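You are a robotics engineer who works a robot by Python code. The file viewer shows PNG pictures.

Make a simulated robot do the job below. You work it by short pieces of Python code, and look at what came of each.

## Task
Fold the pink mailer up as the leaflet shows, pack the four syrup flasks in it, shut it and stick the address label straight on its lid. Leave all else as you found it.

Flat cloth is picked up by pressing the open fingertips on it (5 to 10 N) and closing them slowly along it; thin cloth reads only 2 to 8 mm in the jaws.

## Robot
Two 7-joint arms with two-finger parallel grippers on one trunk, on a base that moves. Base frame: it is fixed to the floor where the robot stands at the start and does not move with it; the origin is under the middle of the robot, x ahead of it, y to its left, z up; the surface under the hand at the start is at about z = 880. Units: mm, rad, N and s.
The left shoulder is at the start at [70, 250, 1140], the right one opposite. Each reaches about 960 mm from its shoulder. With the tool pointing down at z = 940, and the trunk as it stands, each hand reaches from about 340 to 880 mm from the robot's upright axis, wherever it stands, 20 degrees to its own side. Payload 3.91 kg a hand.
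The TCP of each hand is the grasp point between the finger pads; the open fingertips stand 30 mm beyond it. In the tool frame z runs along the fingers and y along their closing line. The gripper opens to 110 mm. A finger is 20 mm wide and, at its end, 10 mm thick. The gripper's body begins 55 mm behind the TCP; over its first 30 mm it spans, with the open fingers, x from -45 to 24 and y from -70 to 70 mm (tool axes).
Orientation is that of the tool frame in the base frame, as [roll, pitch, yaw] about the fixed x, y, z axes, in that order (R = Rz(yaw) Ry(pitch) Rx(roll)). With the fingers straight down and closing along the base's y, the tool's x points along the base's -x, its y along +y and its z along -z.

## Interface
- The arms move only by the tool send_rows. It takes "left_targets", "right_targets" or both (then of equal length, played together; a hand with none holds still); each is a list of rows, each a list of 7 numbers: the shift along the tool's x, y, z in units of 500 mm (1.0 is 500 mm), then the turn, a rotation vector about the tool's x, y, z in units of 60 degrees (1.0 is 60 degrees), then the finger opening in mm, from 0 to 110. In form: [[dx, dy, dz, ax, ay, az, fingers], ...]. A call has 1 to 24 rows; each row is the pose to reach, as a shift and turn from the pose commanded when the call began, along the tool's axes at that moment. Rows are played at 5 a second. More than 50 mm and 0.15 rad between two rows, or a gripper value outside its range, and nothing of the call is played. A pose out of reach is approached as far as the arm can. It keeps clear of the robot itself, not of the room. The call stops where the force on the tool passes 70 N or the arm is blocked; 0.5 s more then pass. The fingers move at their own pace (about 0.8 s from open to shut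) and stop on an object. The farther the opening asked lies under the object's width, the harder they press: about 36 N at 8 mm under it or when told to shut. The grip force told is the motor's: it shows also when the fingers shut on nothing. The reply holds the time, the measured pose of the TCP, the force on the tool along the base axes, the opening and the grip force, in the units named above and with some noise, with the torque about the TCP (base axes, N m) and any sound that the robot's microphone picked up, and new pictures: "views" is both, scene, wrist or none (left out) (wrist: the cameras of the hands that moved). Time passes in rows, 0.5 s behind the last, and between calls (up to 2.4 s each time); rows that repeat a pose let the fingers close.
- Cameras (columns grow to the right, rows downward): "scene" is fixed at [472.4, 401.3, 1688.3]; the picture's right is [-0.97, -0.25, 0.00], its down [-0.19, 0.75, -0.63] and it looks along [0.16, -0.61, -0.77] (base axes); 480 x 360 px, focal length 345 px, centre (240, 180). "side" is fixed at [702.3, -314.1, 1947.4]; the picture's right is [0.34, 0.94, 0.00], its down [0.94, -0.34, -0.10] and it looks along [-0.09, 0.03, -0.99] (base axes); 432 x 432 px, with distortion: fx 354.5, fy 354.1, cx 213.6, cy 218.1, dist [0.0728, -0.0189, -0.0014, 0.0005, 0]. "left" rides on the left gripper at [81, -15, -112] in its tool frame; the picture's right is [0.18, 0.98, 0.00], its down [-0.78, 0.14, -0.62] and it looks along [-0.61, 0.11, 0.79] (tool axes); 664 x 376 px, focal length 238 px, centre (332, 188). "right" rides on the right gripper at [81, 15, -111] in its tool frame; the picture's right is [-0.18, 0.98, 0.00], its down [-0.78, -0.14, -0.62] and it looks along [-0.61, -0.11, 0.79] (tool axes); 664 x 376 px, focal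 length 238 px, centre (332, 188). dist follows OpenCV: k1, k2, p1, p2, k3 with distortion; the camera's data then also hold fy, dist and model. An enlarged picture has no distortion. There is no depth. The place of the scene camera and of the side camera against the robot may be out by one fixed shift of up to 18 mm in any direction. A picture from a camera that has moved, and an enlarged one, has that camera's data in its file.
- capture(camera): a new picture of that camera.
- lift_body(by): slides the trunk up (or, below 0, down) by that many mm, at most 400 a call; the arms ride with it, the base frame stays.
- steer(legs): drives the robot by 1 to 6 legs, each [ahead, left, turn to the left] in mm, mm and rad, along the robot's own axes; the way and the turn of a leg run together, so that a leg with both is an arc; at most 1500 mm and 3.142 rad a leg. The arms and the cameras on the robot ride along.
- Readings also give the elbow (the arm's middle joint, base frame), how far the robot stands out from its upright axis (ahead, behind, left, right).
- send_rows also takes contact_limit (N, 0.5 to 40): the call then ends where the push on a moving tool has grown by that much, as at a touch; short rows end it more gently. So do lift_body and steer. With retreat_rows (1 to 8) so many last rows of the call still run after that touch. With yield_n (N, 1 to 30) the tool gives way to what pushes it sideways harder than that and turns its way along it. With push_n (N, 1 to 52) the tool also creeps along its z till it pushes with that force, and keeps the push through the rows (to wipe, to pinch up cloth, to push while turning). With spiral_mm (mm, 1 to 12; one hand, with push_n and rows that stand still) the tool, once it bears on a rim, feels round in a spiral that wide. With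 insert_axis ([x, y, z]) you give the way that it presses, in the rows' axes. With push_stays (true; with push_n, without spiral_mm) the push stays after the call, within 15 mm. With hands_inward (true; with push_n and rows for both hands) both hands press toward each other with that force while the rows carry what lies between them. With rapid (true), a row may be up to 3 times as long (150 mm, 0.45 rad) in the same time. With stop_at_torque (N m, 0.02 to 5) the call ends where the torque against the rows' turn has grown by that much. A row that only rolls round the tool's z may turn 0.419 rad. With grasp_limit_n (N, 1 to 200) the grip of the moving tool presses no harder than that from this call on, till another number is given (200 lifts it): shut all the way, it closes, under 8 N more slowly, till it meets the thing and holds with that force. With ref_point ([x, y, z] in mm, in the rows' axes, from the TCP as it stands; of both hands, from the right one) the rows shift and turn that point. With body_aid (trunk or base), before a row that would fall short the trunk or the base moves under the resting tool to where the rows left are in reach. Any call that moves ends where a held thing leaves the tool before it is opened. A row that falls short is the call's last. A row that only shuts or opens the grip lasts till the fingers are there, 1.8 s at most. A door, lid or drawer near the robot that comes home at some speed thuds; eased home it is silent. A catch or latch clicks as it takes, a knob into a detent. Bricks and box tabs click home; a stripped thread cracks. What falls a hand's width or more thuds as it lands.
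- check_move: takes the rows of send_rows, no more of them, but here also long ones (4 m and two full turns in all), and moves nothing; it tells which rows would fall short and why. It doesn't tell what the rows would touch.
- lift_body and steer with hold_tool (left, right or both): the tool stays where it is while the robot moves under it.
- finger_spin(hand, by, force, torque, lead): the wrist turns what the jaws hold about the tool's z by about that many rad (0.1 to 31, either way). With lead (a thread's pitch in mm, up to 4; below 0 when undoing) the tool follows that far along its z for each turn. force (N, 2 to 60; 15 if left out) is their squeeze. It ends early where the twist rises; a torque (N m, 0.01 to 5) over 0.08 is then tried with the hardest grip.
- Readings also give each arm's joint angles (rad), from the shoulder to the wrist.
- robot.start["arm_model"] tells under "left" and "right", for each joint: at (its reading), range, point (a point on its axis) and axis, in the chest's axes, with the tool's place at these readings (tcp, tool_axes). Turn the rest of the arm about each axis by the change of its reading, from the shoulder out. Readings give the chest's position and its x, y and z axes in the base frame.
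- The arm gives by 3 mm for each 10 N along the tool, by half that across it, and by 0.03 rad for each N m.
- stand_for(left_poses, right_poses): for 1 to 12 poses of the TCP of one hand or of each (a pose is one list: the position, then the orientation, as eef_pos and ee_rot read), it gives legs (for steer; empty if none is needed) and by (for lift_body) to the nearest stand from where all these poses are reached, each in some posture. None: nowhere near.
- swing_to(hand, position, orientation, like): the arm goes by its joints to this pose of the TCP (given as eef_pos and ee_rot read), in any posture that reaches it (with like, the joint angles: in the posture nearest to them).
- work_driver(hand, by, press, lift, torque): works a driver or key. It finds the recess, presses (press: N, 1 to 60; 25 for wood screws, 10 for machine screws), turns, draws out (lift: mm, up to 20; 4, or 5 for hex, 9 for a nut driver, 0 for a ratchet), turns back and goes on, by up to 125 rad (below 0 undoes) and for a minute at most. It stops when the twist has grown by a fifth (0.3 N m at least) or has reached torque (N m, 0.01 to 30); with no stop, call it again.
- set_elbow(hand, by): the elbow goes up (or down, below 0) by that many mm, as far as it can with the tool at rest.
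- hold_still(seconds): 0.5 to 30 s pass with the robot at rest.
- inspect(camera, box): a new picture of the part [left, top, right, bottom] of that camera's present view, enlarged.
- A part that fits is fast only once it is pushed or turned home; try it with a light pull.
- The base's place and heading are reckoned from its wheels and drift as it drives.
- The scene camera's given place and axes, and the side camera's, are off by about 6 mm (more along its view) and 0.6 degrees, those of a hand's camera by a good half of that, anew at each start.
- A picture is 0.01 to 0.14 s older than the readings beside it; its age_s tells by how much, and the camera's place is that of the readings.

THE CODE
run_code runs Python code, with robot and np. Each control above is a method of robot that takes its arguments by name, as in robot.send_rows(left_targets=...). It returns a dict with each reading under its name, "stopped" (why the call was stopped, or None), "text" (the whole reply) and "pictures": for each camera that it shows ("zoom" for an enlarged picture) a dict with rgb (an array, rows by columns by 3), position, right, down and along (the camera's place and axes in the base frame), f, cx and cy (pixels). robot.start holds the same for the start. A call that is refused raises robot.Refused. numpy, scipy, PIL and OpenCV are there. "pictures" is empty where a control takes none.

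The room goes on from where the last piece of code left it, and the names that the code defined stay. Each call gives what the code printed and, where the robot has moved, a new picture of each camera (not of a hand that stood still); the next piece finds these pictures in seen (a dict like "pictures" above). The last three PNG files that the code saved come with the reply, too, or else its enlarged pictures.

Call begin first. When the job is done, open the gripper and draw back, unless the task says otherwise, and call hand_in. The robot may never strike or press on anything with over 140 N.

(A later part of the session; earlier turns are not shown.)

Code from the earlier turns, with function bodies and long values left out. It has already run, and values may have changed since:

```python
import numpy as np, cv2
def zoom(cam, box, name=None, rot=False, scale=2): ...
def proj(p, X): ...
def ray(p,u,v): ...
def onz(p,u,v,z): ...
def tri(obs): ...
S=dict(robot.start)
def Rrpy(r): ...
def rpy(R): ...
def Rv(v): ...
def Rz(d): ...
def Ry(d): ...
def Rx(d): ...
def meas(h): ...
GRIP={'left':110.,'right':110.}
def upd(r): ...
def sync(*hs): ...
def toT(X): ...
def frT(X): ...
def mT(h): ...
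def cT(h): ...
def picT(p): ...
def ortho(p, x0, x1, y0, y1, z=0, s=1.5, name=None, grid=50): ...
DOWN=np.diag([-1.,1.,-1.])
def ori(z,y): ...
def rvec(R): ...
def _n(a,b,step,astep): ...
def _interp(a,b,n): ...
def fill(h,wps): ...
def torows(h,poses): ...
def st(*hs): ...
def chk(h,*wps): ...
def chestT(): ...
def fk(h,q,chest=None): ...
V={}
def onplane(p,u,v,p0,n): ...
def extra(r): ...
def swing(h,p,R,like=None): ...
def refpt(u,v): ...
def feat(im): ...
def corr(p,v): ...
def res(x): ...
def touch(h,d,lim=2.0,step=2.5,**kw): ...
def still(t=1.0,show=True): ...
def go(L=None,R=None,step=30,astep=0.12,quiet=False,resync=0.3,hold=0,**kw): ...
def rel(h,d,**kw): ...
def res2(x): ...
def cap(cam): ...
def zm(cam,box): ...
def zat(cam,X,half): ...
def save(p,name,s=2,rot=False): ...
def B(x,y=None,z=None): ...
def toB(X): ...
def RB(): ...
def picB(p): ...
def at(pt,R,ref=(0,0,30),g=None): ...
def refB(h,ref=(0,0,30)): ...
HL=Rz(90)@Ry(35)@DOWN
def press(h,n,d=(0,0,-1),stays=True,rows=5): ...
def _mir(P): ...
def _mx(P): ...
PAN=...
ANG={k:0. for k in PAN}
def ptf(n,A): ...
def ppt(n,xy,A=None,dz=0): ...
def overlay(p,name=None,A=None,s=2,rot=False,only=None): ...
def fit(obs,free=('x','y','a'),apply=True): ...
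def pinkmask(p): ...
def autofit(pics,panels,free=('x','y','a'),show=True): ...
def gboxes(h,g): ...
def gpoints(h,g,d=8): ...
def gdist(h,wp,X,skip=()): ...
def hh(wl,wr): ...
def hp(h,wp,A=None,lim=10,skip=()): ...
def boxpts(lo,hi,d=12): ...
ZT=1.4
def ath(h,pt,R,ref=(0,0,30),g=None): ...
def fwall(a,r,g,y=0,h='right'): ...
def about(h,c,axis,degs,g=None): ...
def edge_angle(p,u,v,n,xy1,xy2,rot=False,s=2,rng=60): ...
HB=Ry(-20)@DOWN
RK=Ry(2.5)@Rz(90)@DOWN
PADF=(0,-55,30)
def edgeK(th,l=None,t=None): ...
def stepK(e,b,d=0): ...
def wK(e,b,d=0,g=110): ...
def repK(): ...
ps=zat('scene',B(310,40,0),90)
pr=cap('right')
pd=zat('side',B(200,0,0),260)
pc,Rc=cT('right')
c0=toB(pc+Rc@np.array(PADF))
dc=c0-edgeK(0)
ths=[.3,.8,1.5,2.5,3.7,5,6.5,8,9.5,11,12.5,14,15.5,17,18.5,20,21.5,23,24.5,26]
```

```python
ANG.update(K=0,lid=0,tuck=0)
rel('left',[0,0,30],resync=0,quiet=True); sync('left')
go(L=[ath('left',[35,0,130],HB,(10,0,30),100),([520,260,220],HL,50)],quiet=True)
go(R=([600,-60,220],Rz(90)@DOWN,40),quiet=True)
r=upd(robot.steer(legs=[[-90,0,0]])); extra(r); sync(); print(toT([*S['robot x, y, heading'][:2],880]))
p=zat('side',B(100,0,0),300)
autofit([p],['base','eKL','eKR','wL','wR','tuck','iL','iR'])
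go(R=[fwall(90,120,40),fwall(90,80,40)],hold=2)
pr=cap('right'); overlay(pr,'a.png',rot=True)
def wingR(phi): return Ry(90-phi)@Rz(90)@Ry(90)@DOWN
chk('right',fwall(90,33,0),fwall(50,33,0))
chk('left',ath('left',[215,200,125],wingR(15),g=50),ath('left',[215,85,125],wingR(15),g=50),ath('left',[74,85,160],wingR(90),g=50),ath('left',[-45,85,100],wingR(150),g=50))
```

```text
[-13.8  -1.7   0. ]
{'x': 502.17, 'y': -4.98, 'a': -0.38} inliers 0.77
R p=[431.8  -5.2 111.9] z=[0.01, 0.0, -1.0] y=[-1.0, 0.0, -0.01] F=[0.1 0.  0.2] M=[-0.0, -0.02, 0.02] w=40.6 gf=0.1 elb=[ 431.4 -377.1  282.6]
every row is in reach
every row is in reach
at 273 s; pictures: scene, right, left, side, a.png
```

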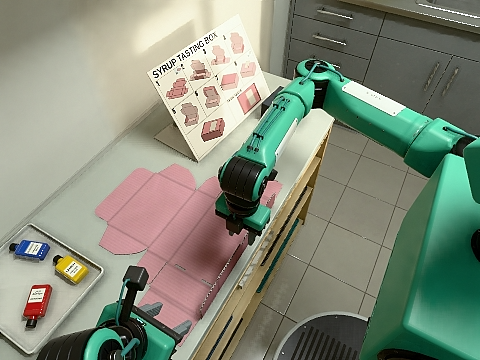

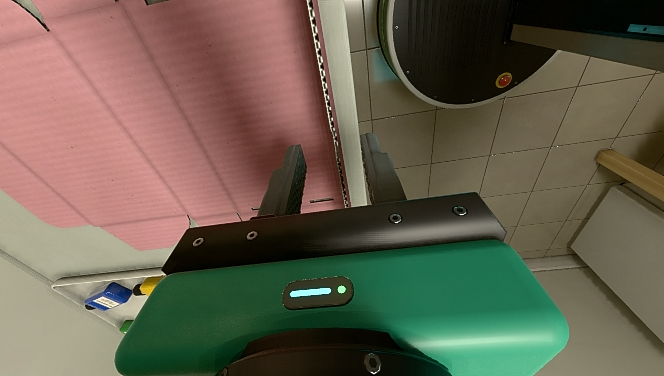

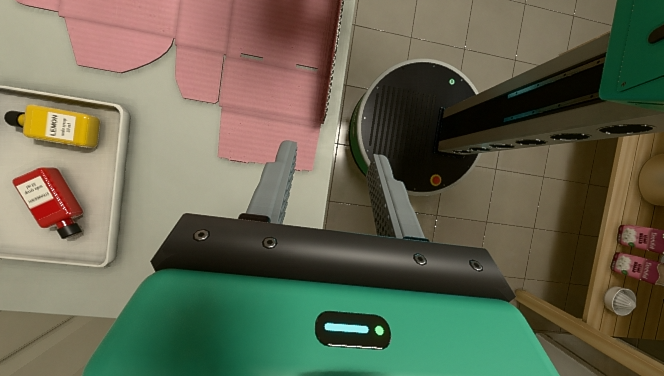

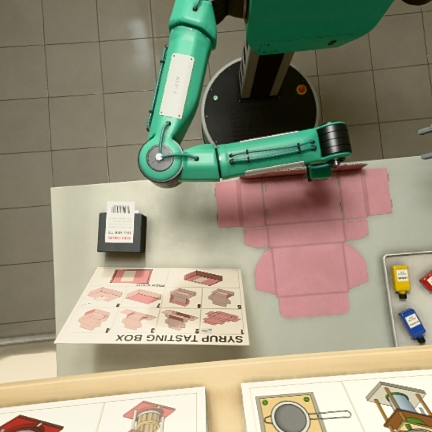

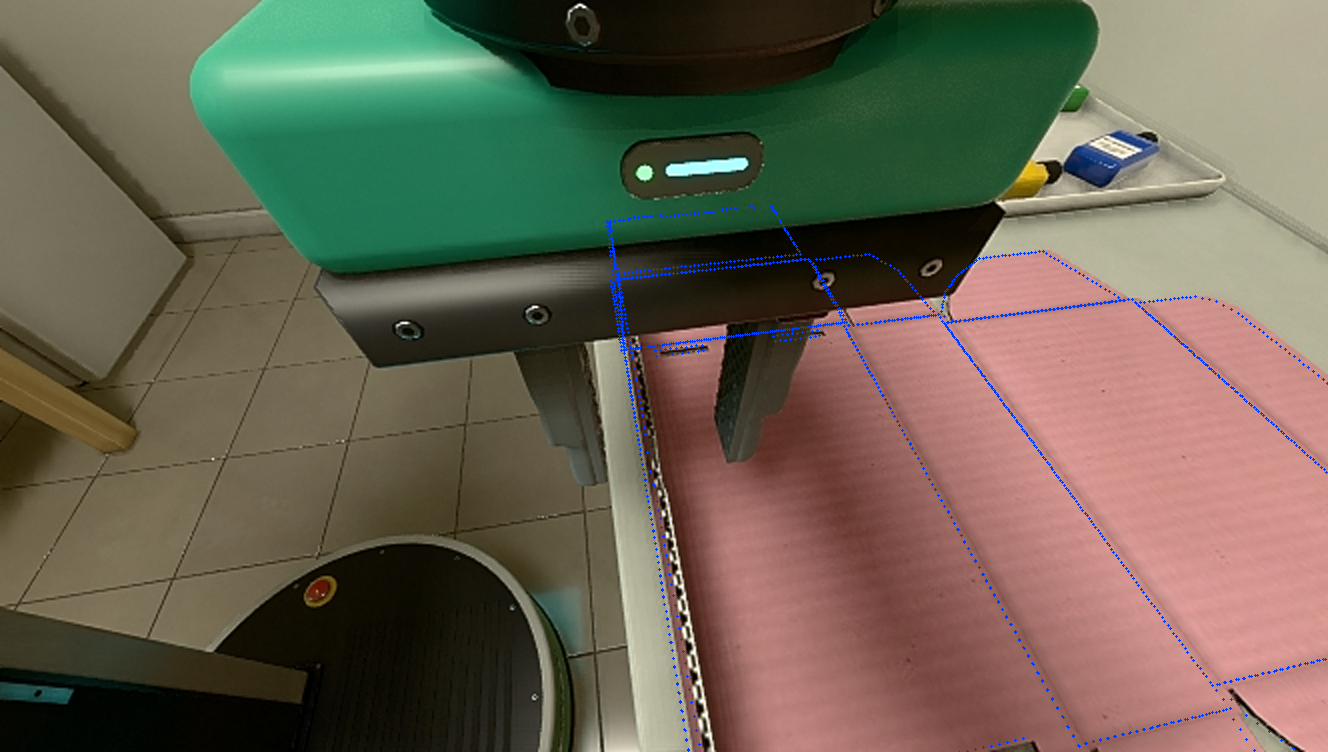

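```python
ANG['pitch']=0.; ANG['z']=0.
def ptf(n,A):
    par,p,ax,_=PAN[n]
    if par is None:
        c=np.array([-74.3,0,ZT]); R=Ry(-A['pitch']); return R,c-R@c+np.array([0,0,A['z']])
    R0,t0=ptf(par,A); p=np.array([*p,ZT]); R=Rv(np.array([*ax,0.])*np.radians(A[n]))
    return R0@R, R0@(p-R@p)+t0
go(L=ath('left',[200,260,190],wingR(40),g=60),quiet=True)
go(R=fwall(90,33,40),step=12,quiet=True)
go(R=fwall(90,33,0),hold=5,resync=0,quiet=True)
def up(w,dz): return (w[0]+[0,0,dz],w[1],w[2])
go(R=[up(fwall(a,33,0),(90-a)*1.0) for a in np.linspace(87,55,12)],resync=0); still()
ANG.update(z=35,pitch=22,F=77,K=-4,lid=-2)
ps=zat('scene',B(100,0,100),260); pd=zat('side',B(100,0,100),300)
autofit([ps,pd],['wL','wR','tuck','eKL','iR','eKR','iL'],free=('pitch','K','lid','z'))
overlay(ps,'a.png'); overlay(pd,'b.png')
```

```text
R p=[394.5  -3.3  87.6] z=[0.57, -0.0, -0.82] y=[-0.82, 0.01, -0.57] F=[ 0.2 -0.6 -0.7] M=[-0.03, 0.16, -0.04] w=2.6 gf=36.3 elb=[ 445.8 -332.9  295.6]
   left p [707.2 282.  189.6] Fmean [0.0, 0.1, 0.08]
   right p [394.7  -3.2  87.6] Fmean [0.18, -0.0, -0.81]
{'pitch': -4.17, 'K': -3.94, 'lid': -54.76, 'z': 35.72} inliers 0.34
at 283 s; pictures: scene, right, left, side, a.png, b.png
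```

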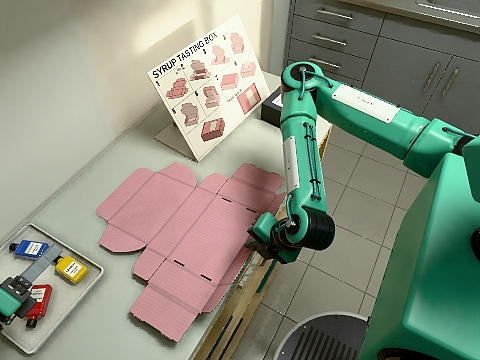

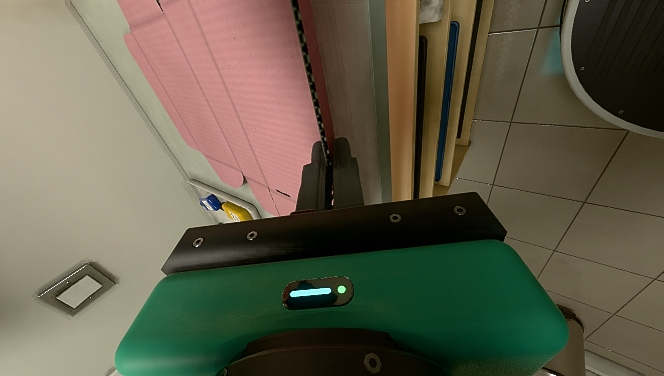

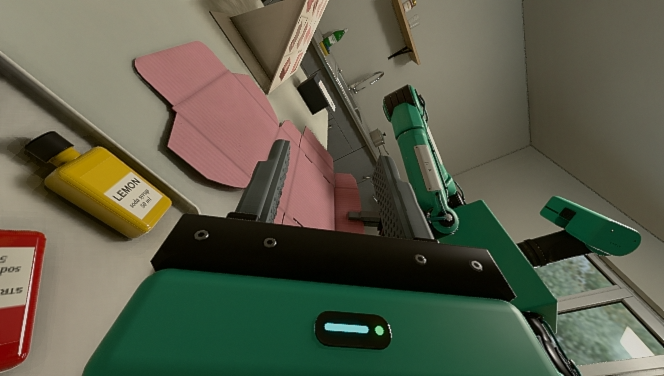

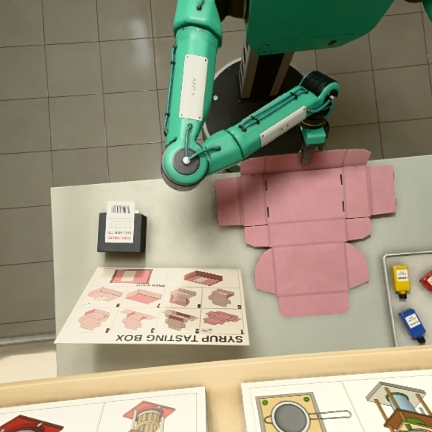

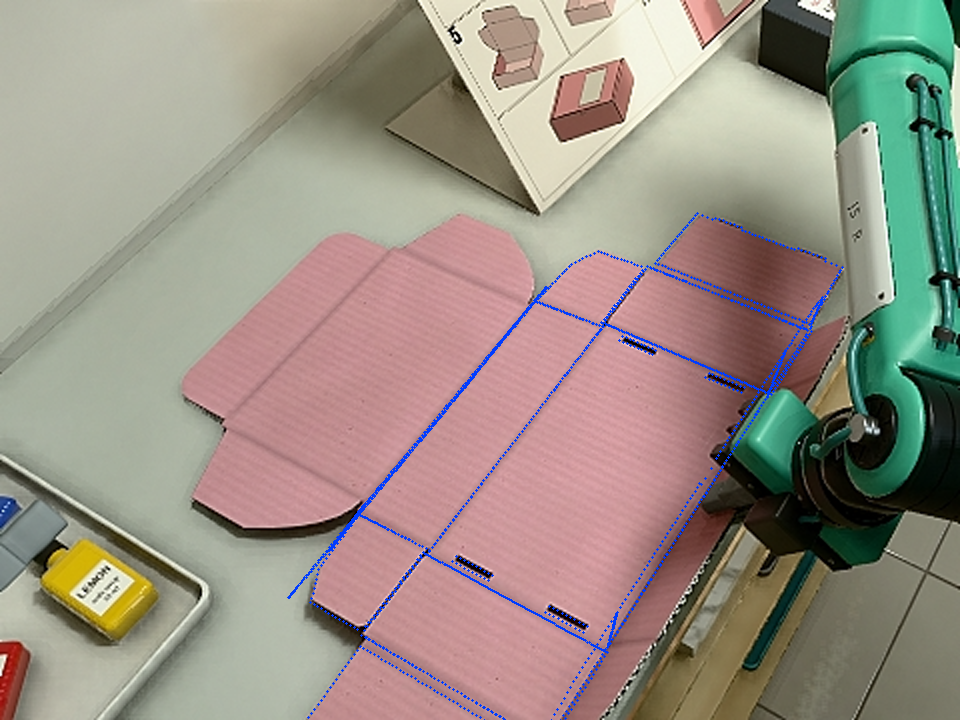

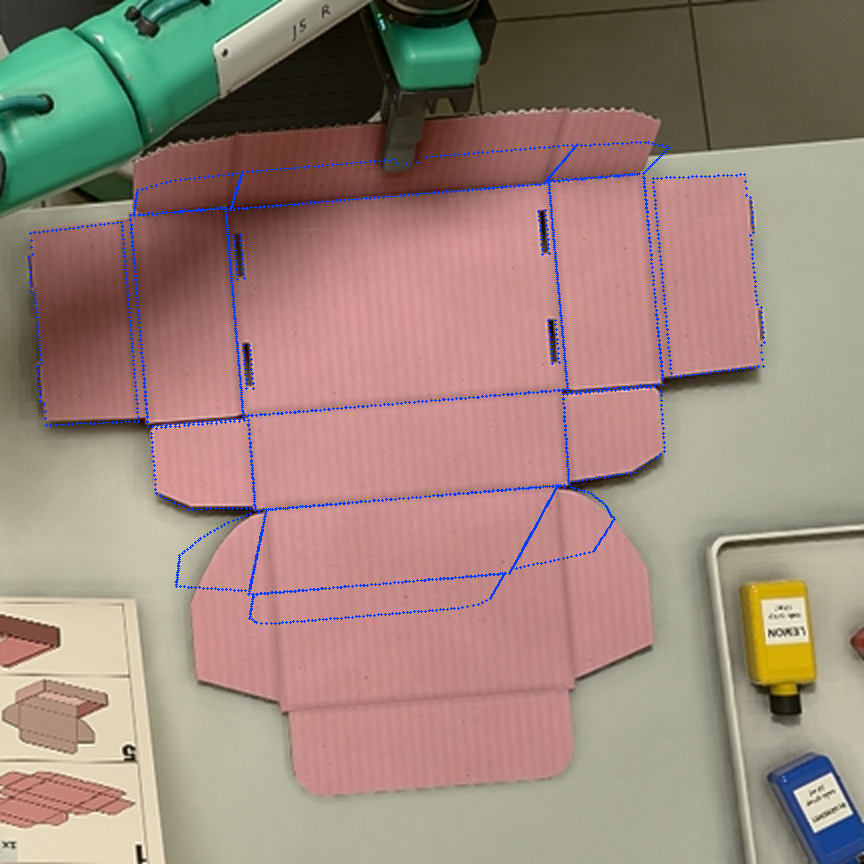

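```python
go(R=[up(fwall(a,33,0),z) for a,z in zip(np.linspace(54,45,10),np.linspace(45,140,10))],resync=0); still()
ANG.update(z=140,pitch=0,F=45,K=-4,lid=-3)
ps=zat('scene',B(100,0,130),260); pd=zat('side',B(100,0,130),320)
autofit([ps,pd],['wL','wR','tuck','eKL','iR','eKR','iL'],free=('pitch',))
autofit([ps,pd],['wL','wR','tuck','eKL','iR','eKR','iL'],free=('pitch','K','lid','z'))
overlay(ps,'a.png'); overlay(pd,'b.png')
```

```text
R p=[386.2  -3.  184.2] z=[0.7, -0.01, -0.71] y=[-0.71, 0.01, -0.7] F=[ 0.2 -0.4 -0.6] M=[-0.01, 0.14, 0.0] w=2.6 gf=36.3 elb=[ 428.4 -309.2  428.2]
   left p [707.5 282.2 189.6] Fmean [-0.07, -0.04, -0.35]
   right p [385.6  -2.8 184.2] Fmean [-0.09, 0.07, -0.7]
{'pitch': -15.23} inliers 0.23
{'pitch': -20.08, 'K': 0.55, 'lid': 0.68, 'z': 142.72} inliers 0.53
at 287 s; pictures: scene, right, side, a.png, b.png
```

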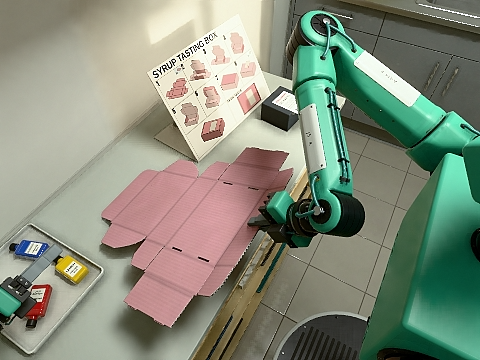

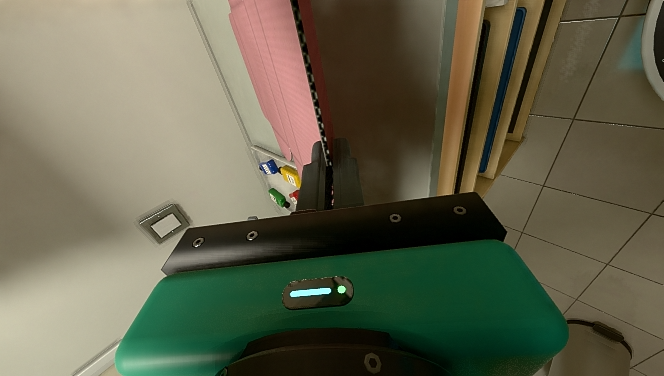

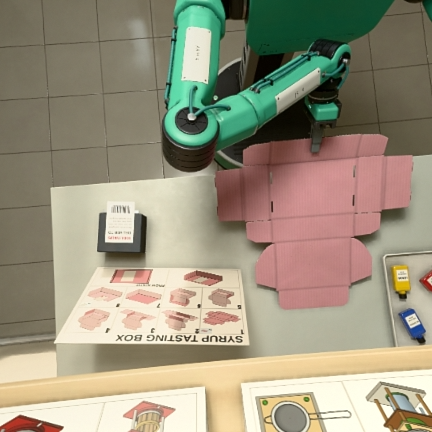

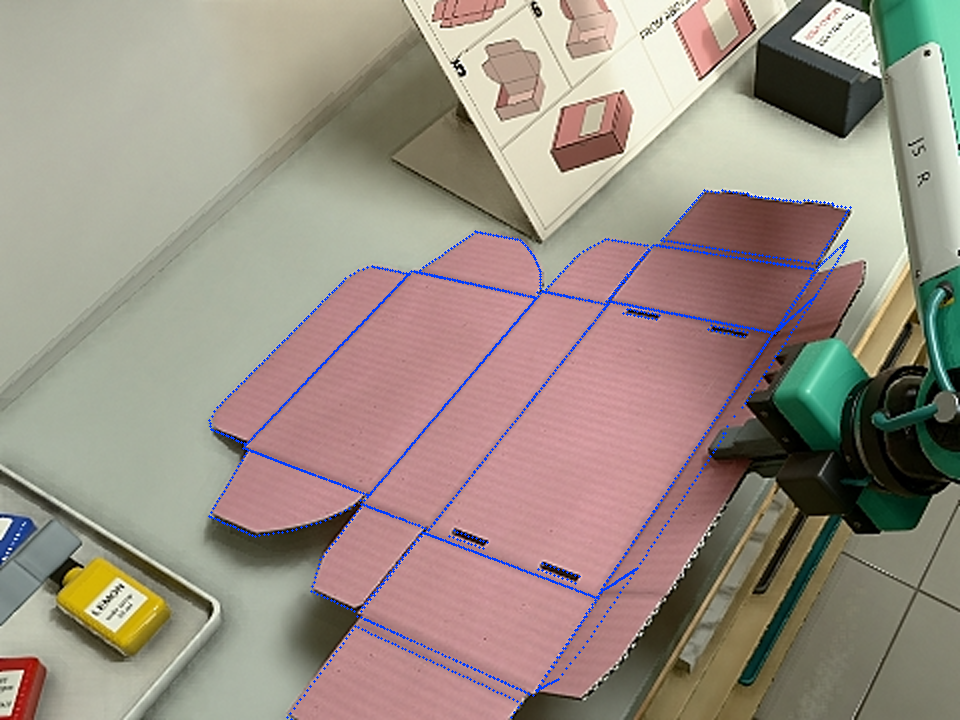

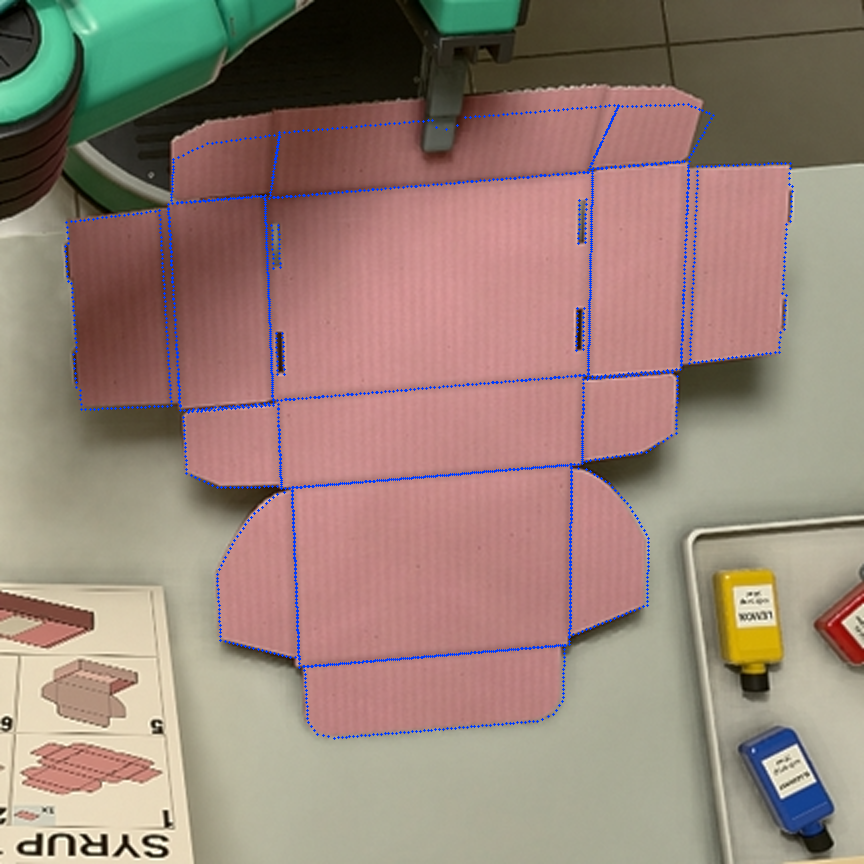

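```python
ANG.update(F=25,K=0,lid=0,pitch=-19.7)
sd=cap('side'); sc=cap('scene')
a=zat('side',[720,230,10],70); b=zat('scene',[720,230,10],70); save(a,'a.png'); save(b,'b.png'); V['ta']=a; V['tb']=b
def wingpose(A,ytip,g,elev=0,lower=None,x=232):
    Rl,t=ptf('lid',A); u=Rl[:,0]; n=Rl[:,2]; phi=np.degrees(np.arctan2(u[2],u[0]))
    R=Rv(u*np.radians(elev))@wingR(phi)
    if lower is None: return ath('left',ppt('lid',[x,ytip],A),R,(0,0,30),g)
    # lower pad passes 'lower' mm under the wing's edge
    return ath('left',ppt('lid',[x,164.5],A,dz=-1.5-lower),R,(0,-g/2,30-(164.5-ytip)),g)
for yt in(185,165,140):
    w=wingpose(ANG,yt,90,25,6); print(w[0],np.round(w[1][:,2],2),hp('left',w,lim=25))
chk('left',wingpose(ANG,185,90,25,6))
```

```text
[735.9 184.7  93.3] [-0.1 -0.9 -0.4] {'wL': (18.7, 'f-'), 'obst': (12.6, 'F-')}
[733.  166.6  85.3] [-0.1 -0.9 -0.4] {'wL': (5.9, 'f-'), 'table': (23.1, 'f-'), 'obst': (9.8, 'F-')}
[729.2 144.   75.4] [-0.1 -0.9 -0.4] {'wL': (5.9, 'f-'), 'table': (13.2, 'f-'), 'obst': (1.8, 'rail')}
every row is in reach
at 287 s; pictures: scene, side, a.png, b.png
```

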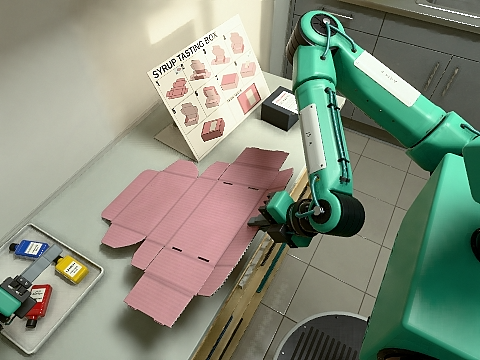

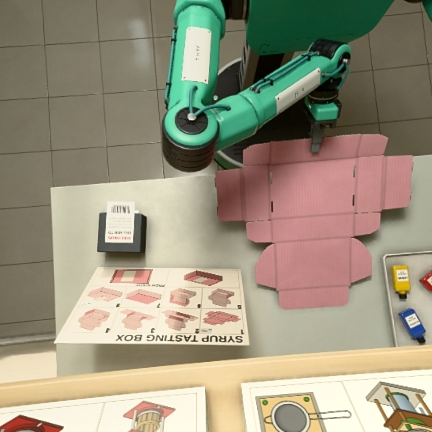

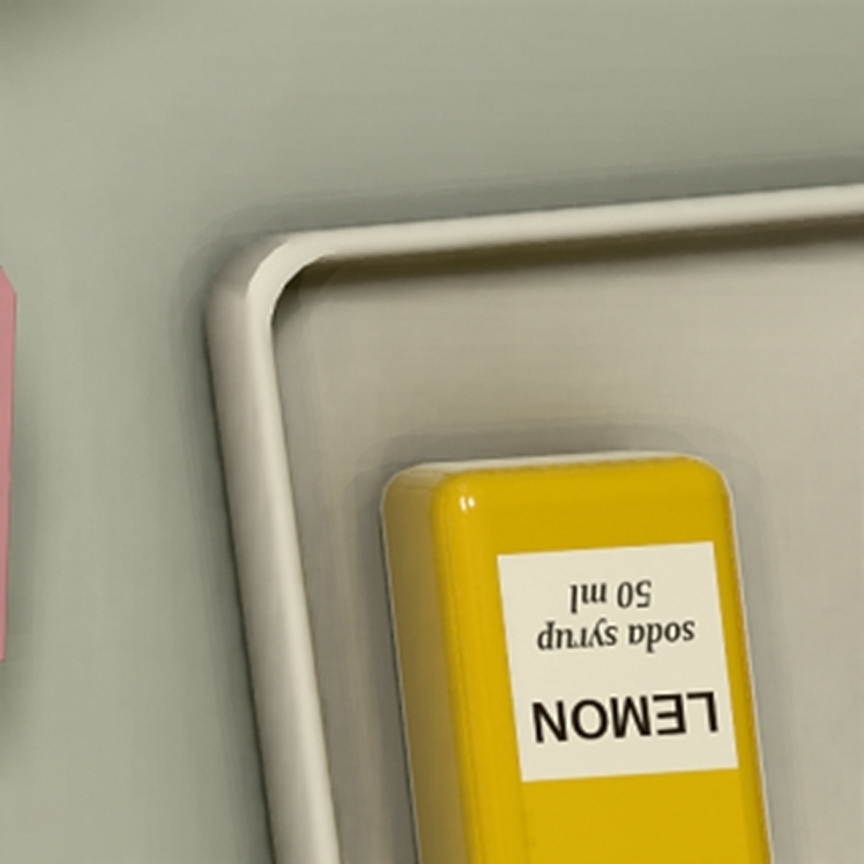

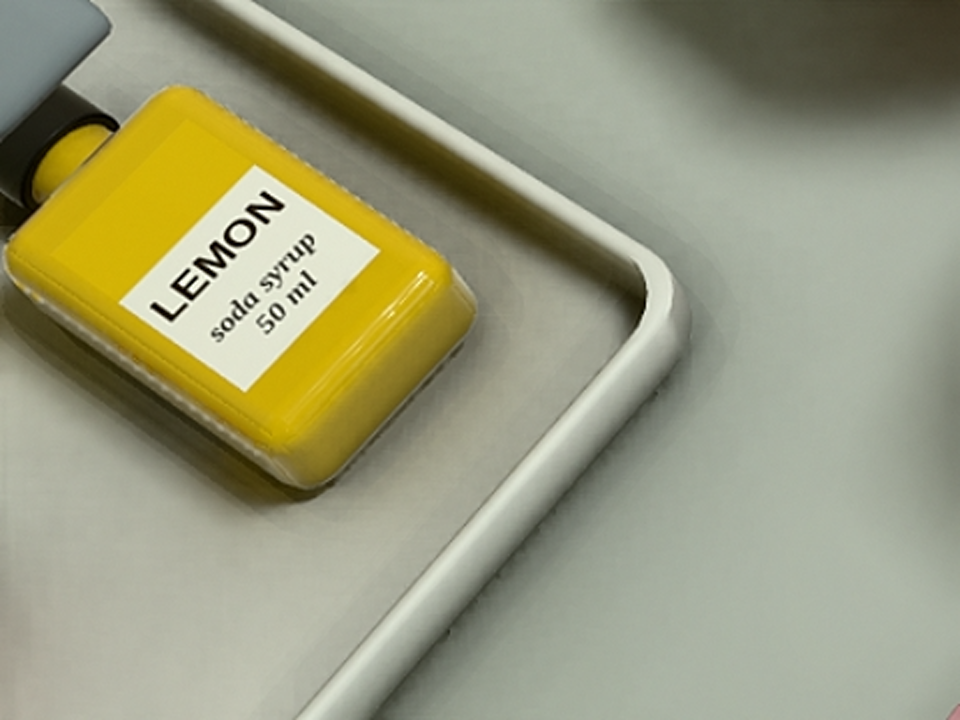

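```python
print(tri([(V['ta'],498/2,555/2),(V['tb'],378/2,250/2)]),tri([(V['ta'],737/2,768/2),(V['tb'],119/2,301/2)]),tri([(V['ta'],275/2,270/2),(V['tb'],660/2,290/2)]))
go(R=(cT('right')[0]+[0,0,35],),resync=0,step=6); still()
ANG.update(z=177,pitch=-24.5,F=20)
ps=zat('scene',B(100,0,130),260); pd=zat('side',B(100,0,130),320)
autofit([ps,pd],['wL','wR','tuck','eKL','iR','eKR','iL'],free=('pitch','K','lid','z','x','y','a'))
ANG['F']=45+ANG['pitch']
for yt in(185,165,135):
    w=wingpose(ANG,yt,90,25,6); print(w[0],np.round(w[1][:,2],2),hp('left',w,lim=25))
go(L=[up(wingpose(ANG,200,90,25,6),40),wingpose(ANG,185,90,25,6)],hold=2)
overlay(cap('left'),'a.png'); overlay(zat('scene',B(200,150,60),110),'b.png')
```

```text
(array([736.9, 226.7,  30.3]), [0.31488608387158423, 0.31488608387138395]) (array([768.7, 255.5,  30.1]), [0.18671086148959065, 0.186710861489612]) (array([695.6, 206.1,  19.7]), [0.2736779421491723, 0.27367794214901503])
R p=[385.6  -3.4 219.2] z=[0.7, -0.01, -0.71] y=[-0.71, 0.01, -0.7] F=[-0.3  0.1  0.1] M=[0.03, 0.11, -0.01] w=2.6 gf=36.4 elb=[ 415.7 -320.   446.3]
   left p [707.5 282.1 189.7] Fmean [0.16, 0.22, 0.02]
   right p [385.5  -3.4 219.2] Fmean [-0.22, -0.19, -0.51]
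{'pitch': -24.42, 'K': -0.33, 'lid': 0.74, 'z': 176.24, 'x': 500.95, 'y': -5.22, 'a': -0.81} inliers 0.79
[730.5 182.8 102.2] [-0.2 -0.9 -0.4] {'wL': (18.7, 'f-'), 'obst': (18.7, 'F-')}
[726.9 164.7  94.4] [-0.2 -0.9 -0.4] {'wL': (6.0, 'f-'), 'obst': (16.6, 'F-')}
[721.3 137.6  82.9] [-0.2 -0.9 -0.4] {'wL': (6.0, 'F-'), 'table': (21.7, 'f-'), 'obst': (11.5, 'rail')}
L p=[732.2 182.3  98.7] z=[-0.18, -0.91, -0.38] y=[0.36, -0.42, 0.83] F=[ 0.1 -0.3 -0.2] M=[-0.04, 0.04, -0.04] w=89.4 gf=0.1 elb=[405.6 432.8 240.7]
at 293 s; pictures: scene, right, left, side, a.png, b.png
```

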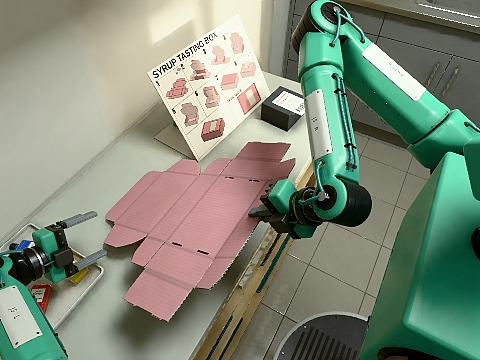

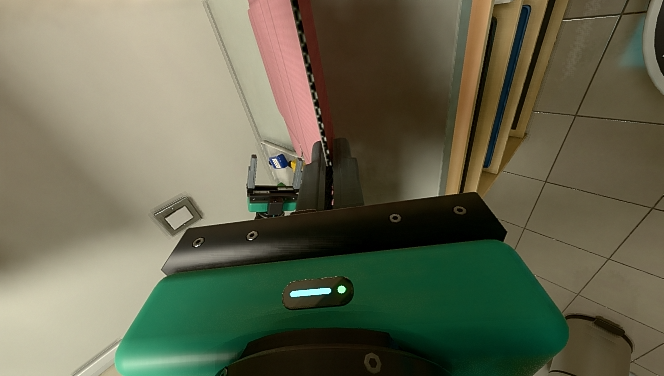

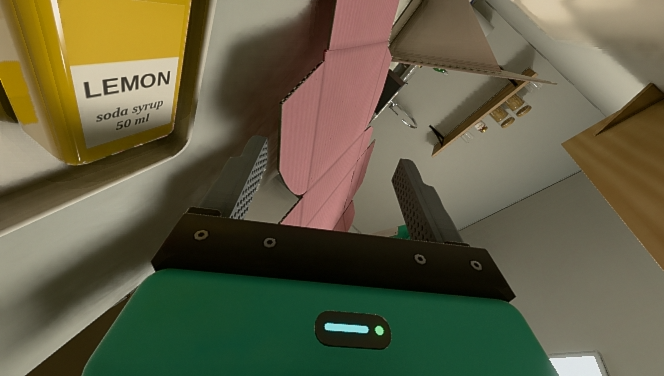

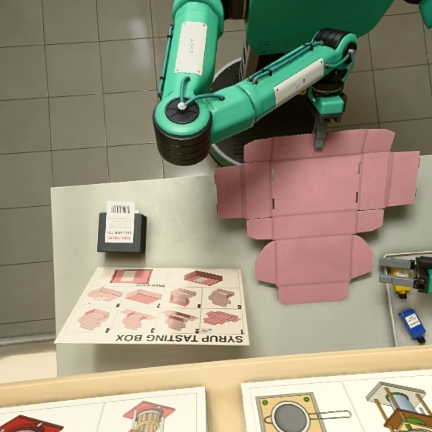

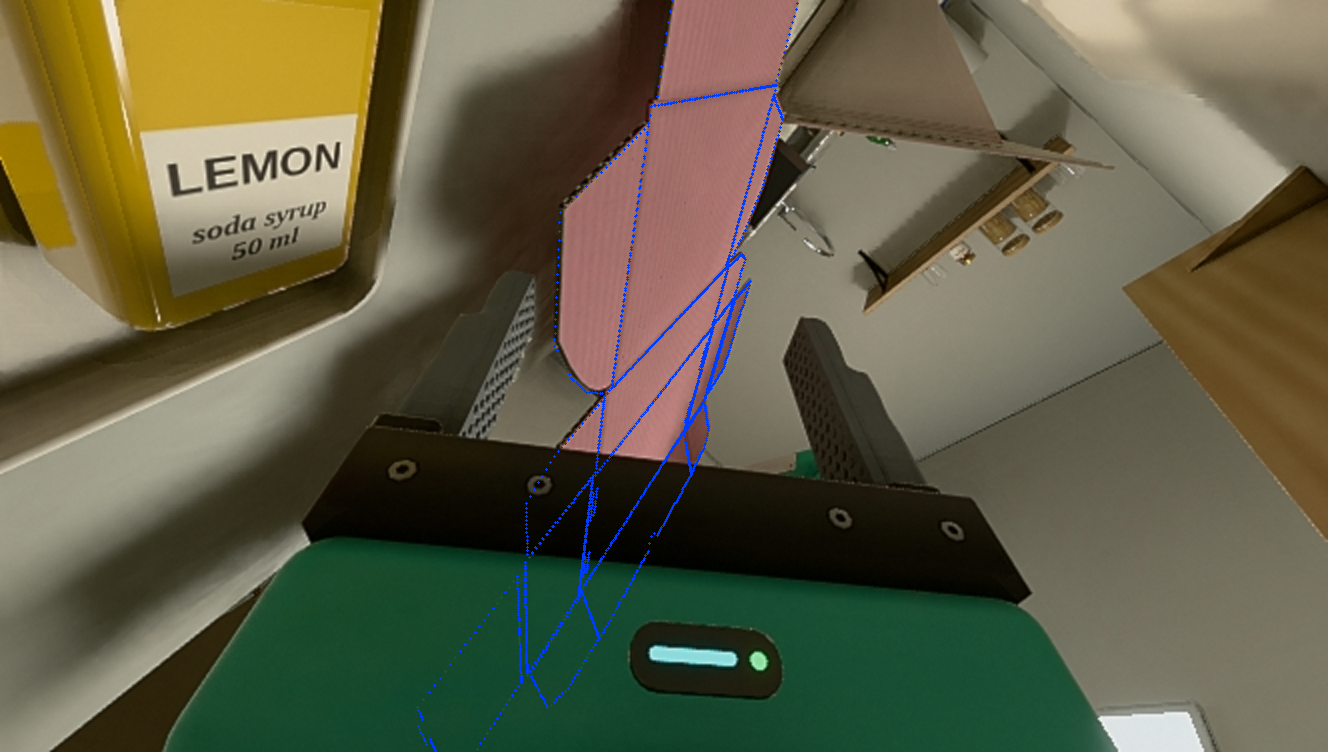

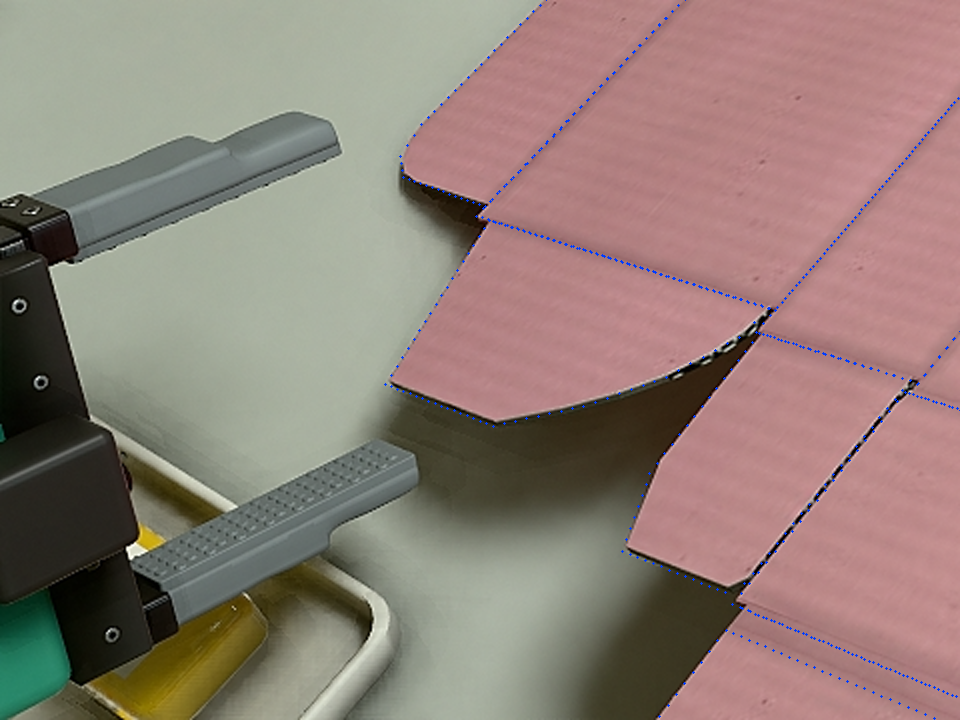

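```python
go(L=[wingpose(ANG,160,90,25,6),wingpose(ANG,138,90,25,5)],step=8,quiet=True)
A=dict(ANG); wps=[]
for t in np.linspace(0.1,1,10):
    A=dict(ANG,pitch=ANG['pitch']+(-10-ANG['pitch'])*t); w=wingpose(A,138-8*t,90,25*(1-t),5*max(0,1-5*t)); wps.append(w)
print([hp('left',w,A).get('obst') for w in wps])
go(L=wps,resync=0); still()
ANG.update(pitch=-10,F=35)
ps=zat('scene',B(100,0,130),260); pd=zat('side',B(100,0,130),320)
autofit([ps,pd],['wL','wR','tuck','eKL','iR','eKR','iL'],free=('pitch','K','lid','z','x','y','a'))
overlay(cap('left'),'a.png'); overlay(zat('scene',B(200,100,120),150),'b.png')
```

```text
[(17.5, 'rail'), (24.2, 'rail'), None, None, None, None, None, None, None, None]
L p=[739.4 151.9 168.5] z=[-0.01, -1.0, -0.0] y=[0.17, -0.01, 0.99] F=[-0.4  1.  -0.4] M=[0.03, 0.03, 0.0] w=89.5 gf=0.1 elb=[385.  456.3 204.4]
   left p [739.3 152.1 168.3] Fmean [-0.18, 0.11, -0.12]
   right p [385.3  -3.9 219.3] Fmean [0.45, -0.07, -0.74]
{'pitch': -9.46, 'K': -0.03, 'lid': 0.51, 'z': 176.45, 'x': 500.53, 'y': -5.05, 'a': -0.68} inliers 0.74
at 298 s; pictures: scene, left, side, a.png, b.png
```

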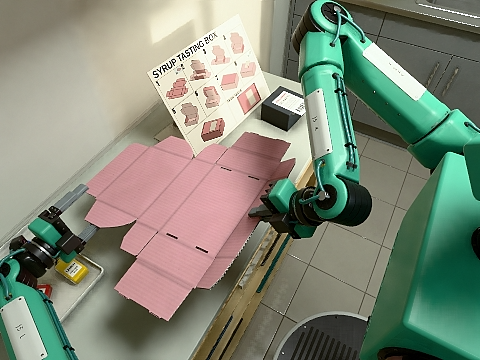

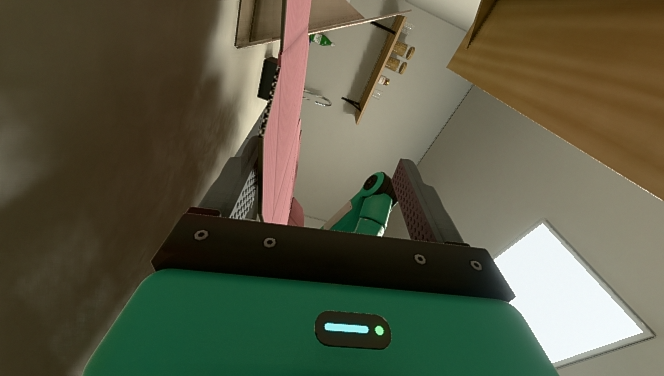

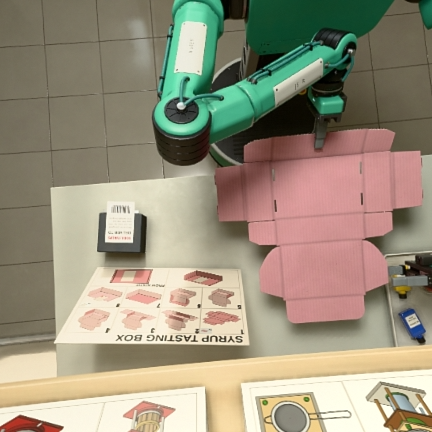

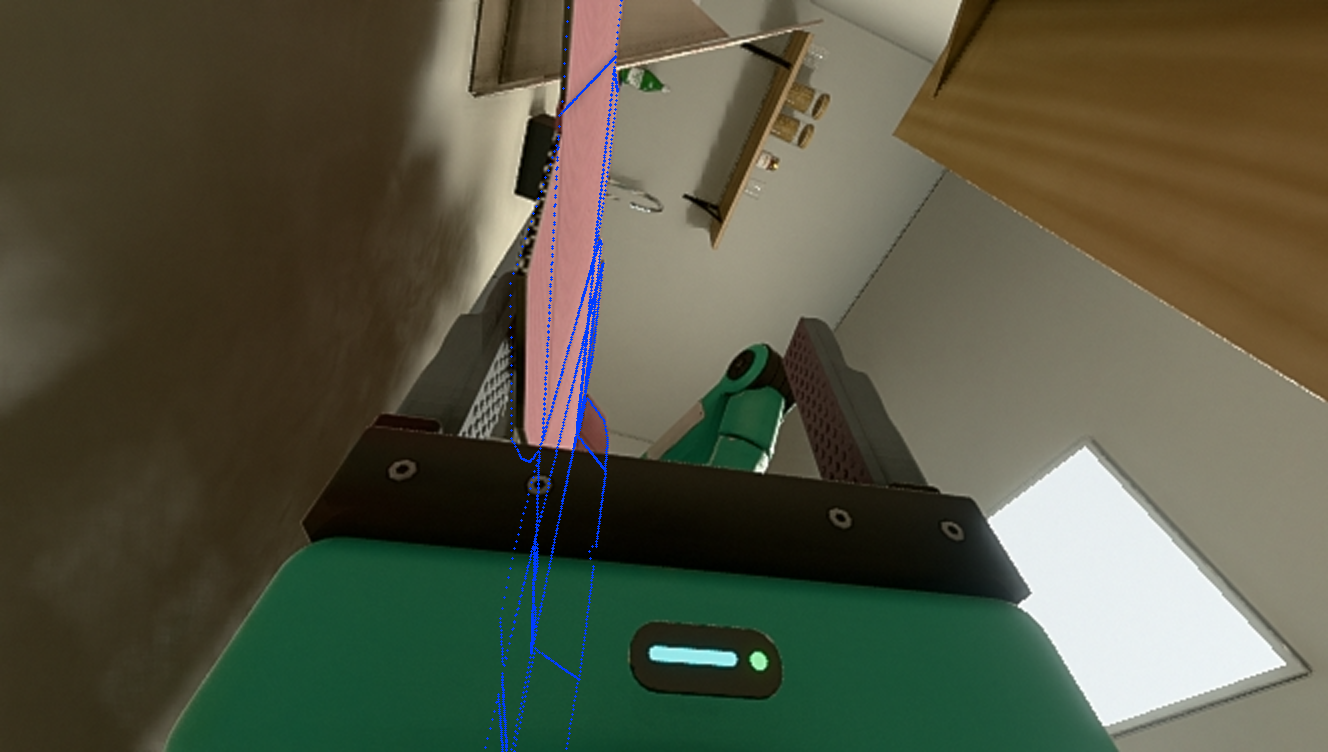

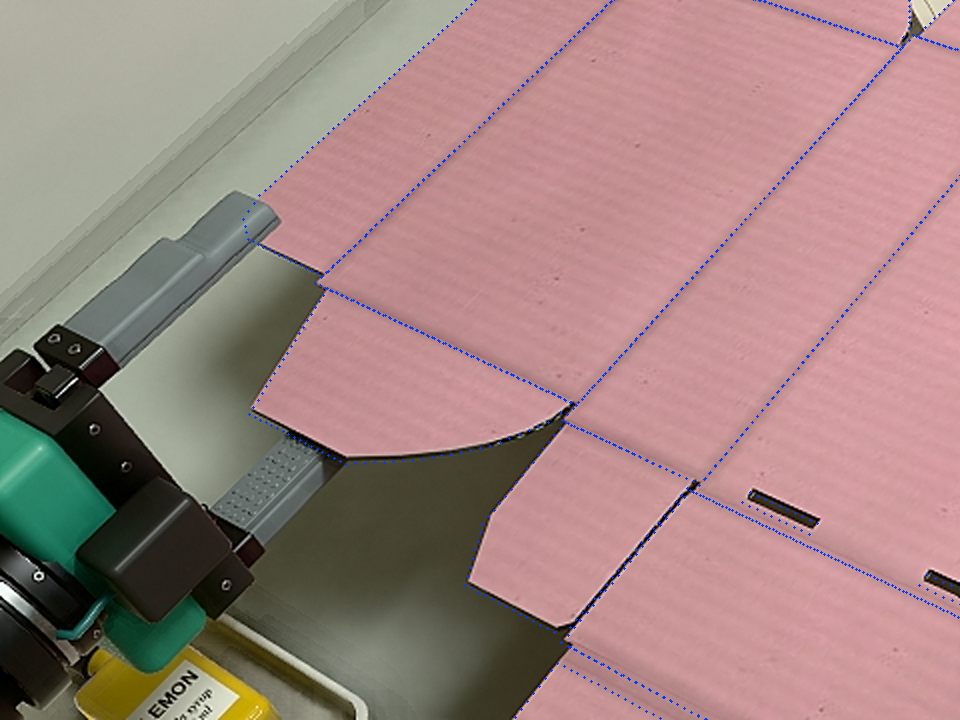

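```python
go(L=[wingpose(ANG,110,90,0,0.5,x=215),wingpose(ANG,87,90,0,0.5,x=198)],step=8,resync=0,quiet=True)
go(L=[wingpose(ANG,87,g,0,0,x=198) for g in(80,70,60,50,40,30,20,12)],resync=0)
w=wingpose(ANG,87,0,x=198)
go(L=w,hold=5,resync=0); still()
ps=zat('scene',B(100,0,130),260); pd=zat('side',B(100,0,130),320)
autofit([ps,pd],['wL','wR','tuck','eKL','iR','eKR','iL'],free=('pitch','K','lid','z','x','y','a'))
overlay(cap('left'),'a.png'); overlay(zat('scene',B(200,100,120),150),'b.png')
```

```text
L p=[698.1 109.8 138. ] z=[-0.01, -1.0, -0.0] y=[0.16, -0.0, 0.99] F=[-0.1 -0.1  0.3] M=[-0.01, -0.04, 0.04] w=11.6 gf=0.0 elb=[367.8 469.9 186.1]
L p=[695.8 111.  134.2] z=[-0.01, -1.0, -0.0] y=[0.16, -0.0, 0.99] F=[0.9 0.9 0.6] M=[0.02, -0.06, 0.01] w=2.5 gf=36.0 elb=[364.7 470.2 180.5]
   left p [695.8 111.  134.2] Fmean [0.72, 0.42, 0.14]
   right p [384.7  -3.  220.1] Fmean [-0.74, -0.28, 0.04]
{'pitch': -8.84, 'K': 0.03, 'lid': -0.32, 'z': 176.89, 'x': 500.4, 'y': -5.1, 'a': -0.46} inliers 0.76
at 305 s; pictures: scene, left, side, a.png, b.png
```

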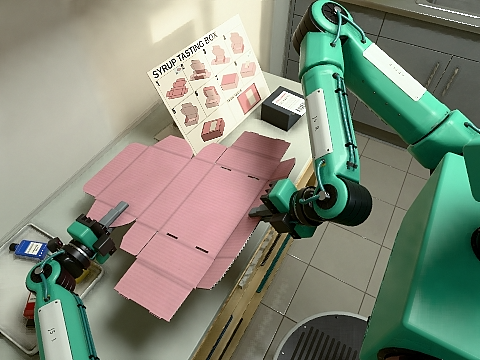

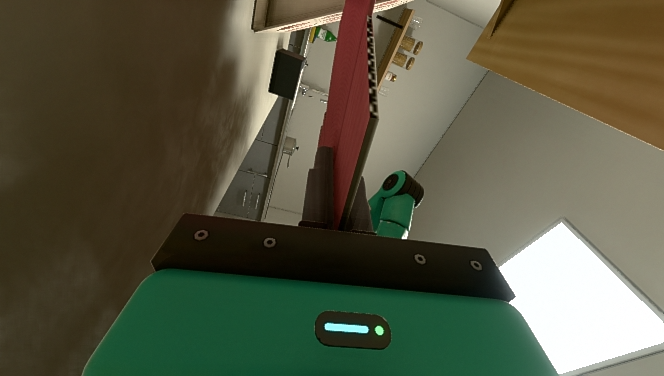

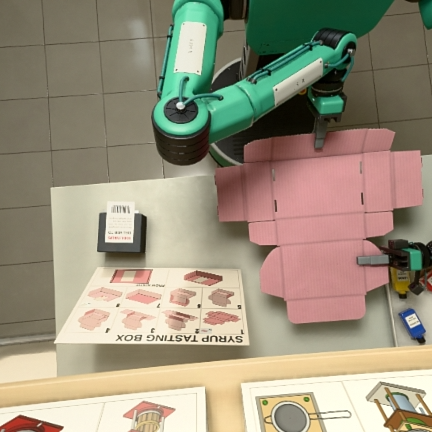

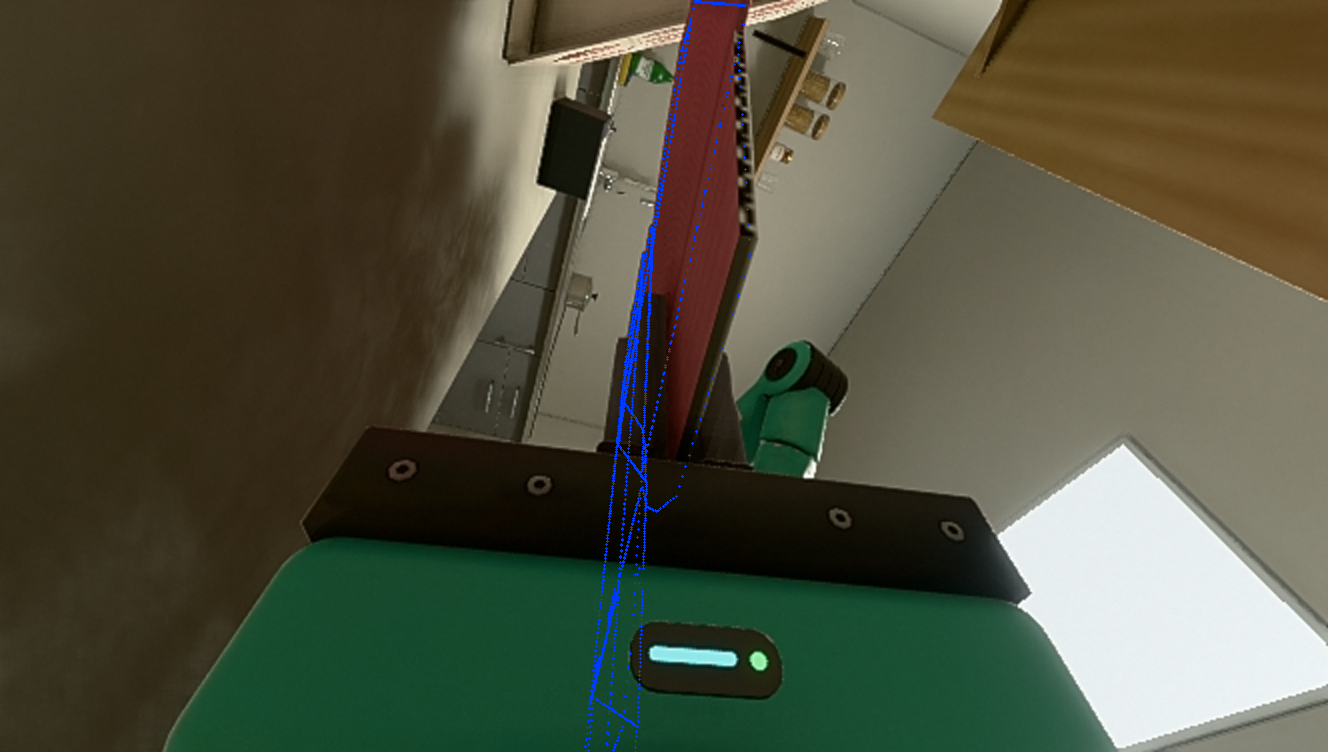

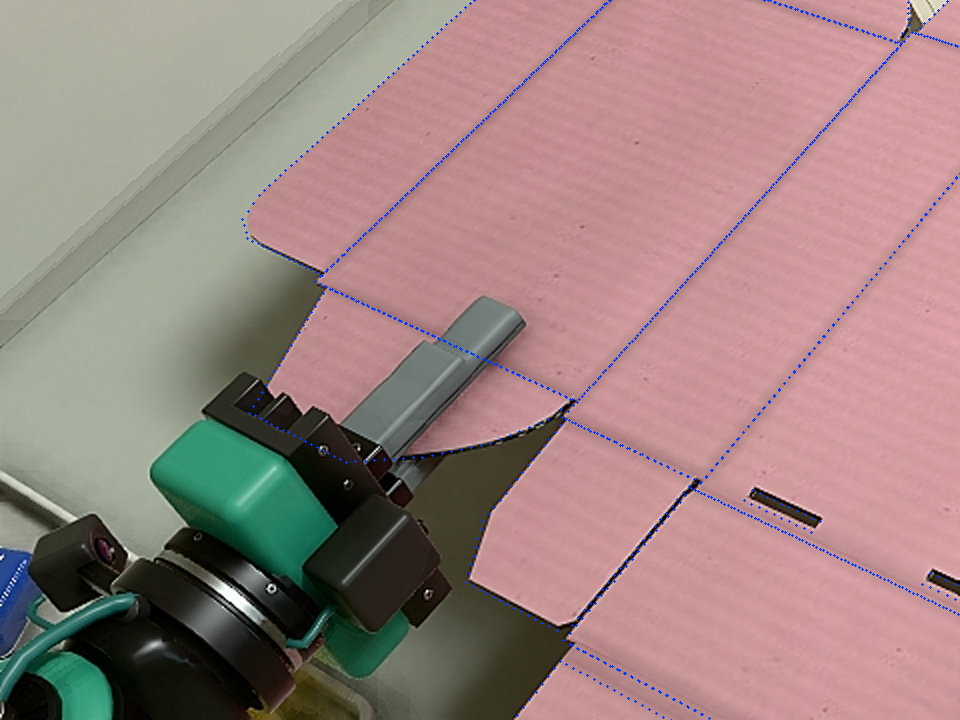

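```python
def panT(n,A):
    R,t=ptf(n,A); return RB()@R,B(t)
GR={}
def attach(h,n):
    Rp,tp=panT(n,ANG); p,R=cT(h); GR[h]=(n,Rp.T@(p-tp),Rp.T@R)
def follow(h,A,g=None):
    n,p,R=GR[h]; Rp,tp=panT(n,A); return (Rp@p+tp,Rp@R,GRIP[h] if g is None else g)
def blend(A0,A1,n): return [{k:A0[k]+(A1[k]-A0[k])*t for k in A0} for t in np.arange(1,n+1)/n]
ANG.update(K=0,lid=0); ANG['F']=45+ANG['pitch']
attach('left','lid'); attach('right','F')
A1=dict(ANG,z=3,pitch=28,F=73); As=blend(ANG,A1,20)
print([hp('left',follow('left',A),A,lim=20).get('obst') for A in As]); print([hh(follow('left',A),follow('right',A))[0] for A in As[::4]])
go(L=[follow('left',A) for A in As],R=[follow('right',A) for A in As],resync=0); still()
ANG.update(A1)
ps=zat('scene',B(100,0,80),260); overlay(ps,'a.png')
```

```text
[(33.8, 'rail'), (34.3, 'rail'), None, None, None, None, None, None, None, (34.7, 'rail'), (34.3, 'rail'), (33.9, 'rail'), (33.5, 'rail'), (33.2, 'rail'), (32.9, 'rail'), (32.7, 'rail'), (32.6, 'rail'), (32.5, 'rail'), (32.6, 'rail'), (32.7, 'rail')]
[290.4, 287.1, 283.6, 279.9, 276.0]
L p=[669.3 111.2 129.7] z=[-0.01, -1.0, -0.0] y=[-0.46, 0.0, 0.89] F=[-0.4  0.4  0. ] M=[0.01, -0.11, 0.06] w=2.5 gf=36.1 elb=[346.3 480.1 156.2]
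R p=[384.6  -4.   46.1] z=[0.71, -0.0, -0.71] y=[-0.71, 0.0, -0.71] F=[-0.3  0.3  0.3] M=[0.09, -0.18, 0.06] w=2.6 gf=36.5 elb=[ 453.9 -270.9  337.4]
   left p [668.8 111.4 130.2] Fmean [0.25, -0.27, 0.06]
   right p [384.5  -4.   46.2] Fmean [-0.17, 0.04, 0.54]
at 310 s; pictures: scene, right, left, side, a.png
```

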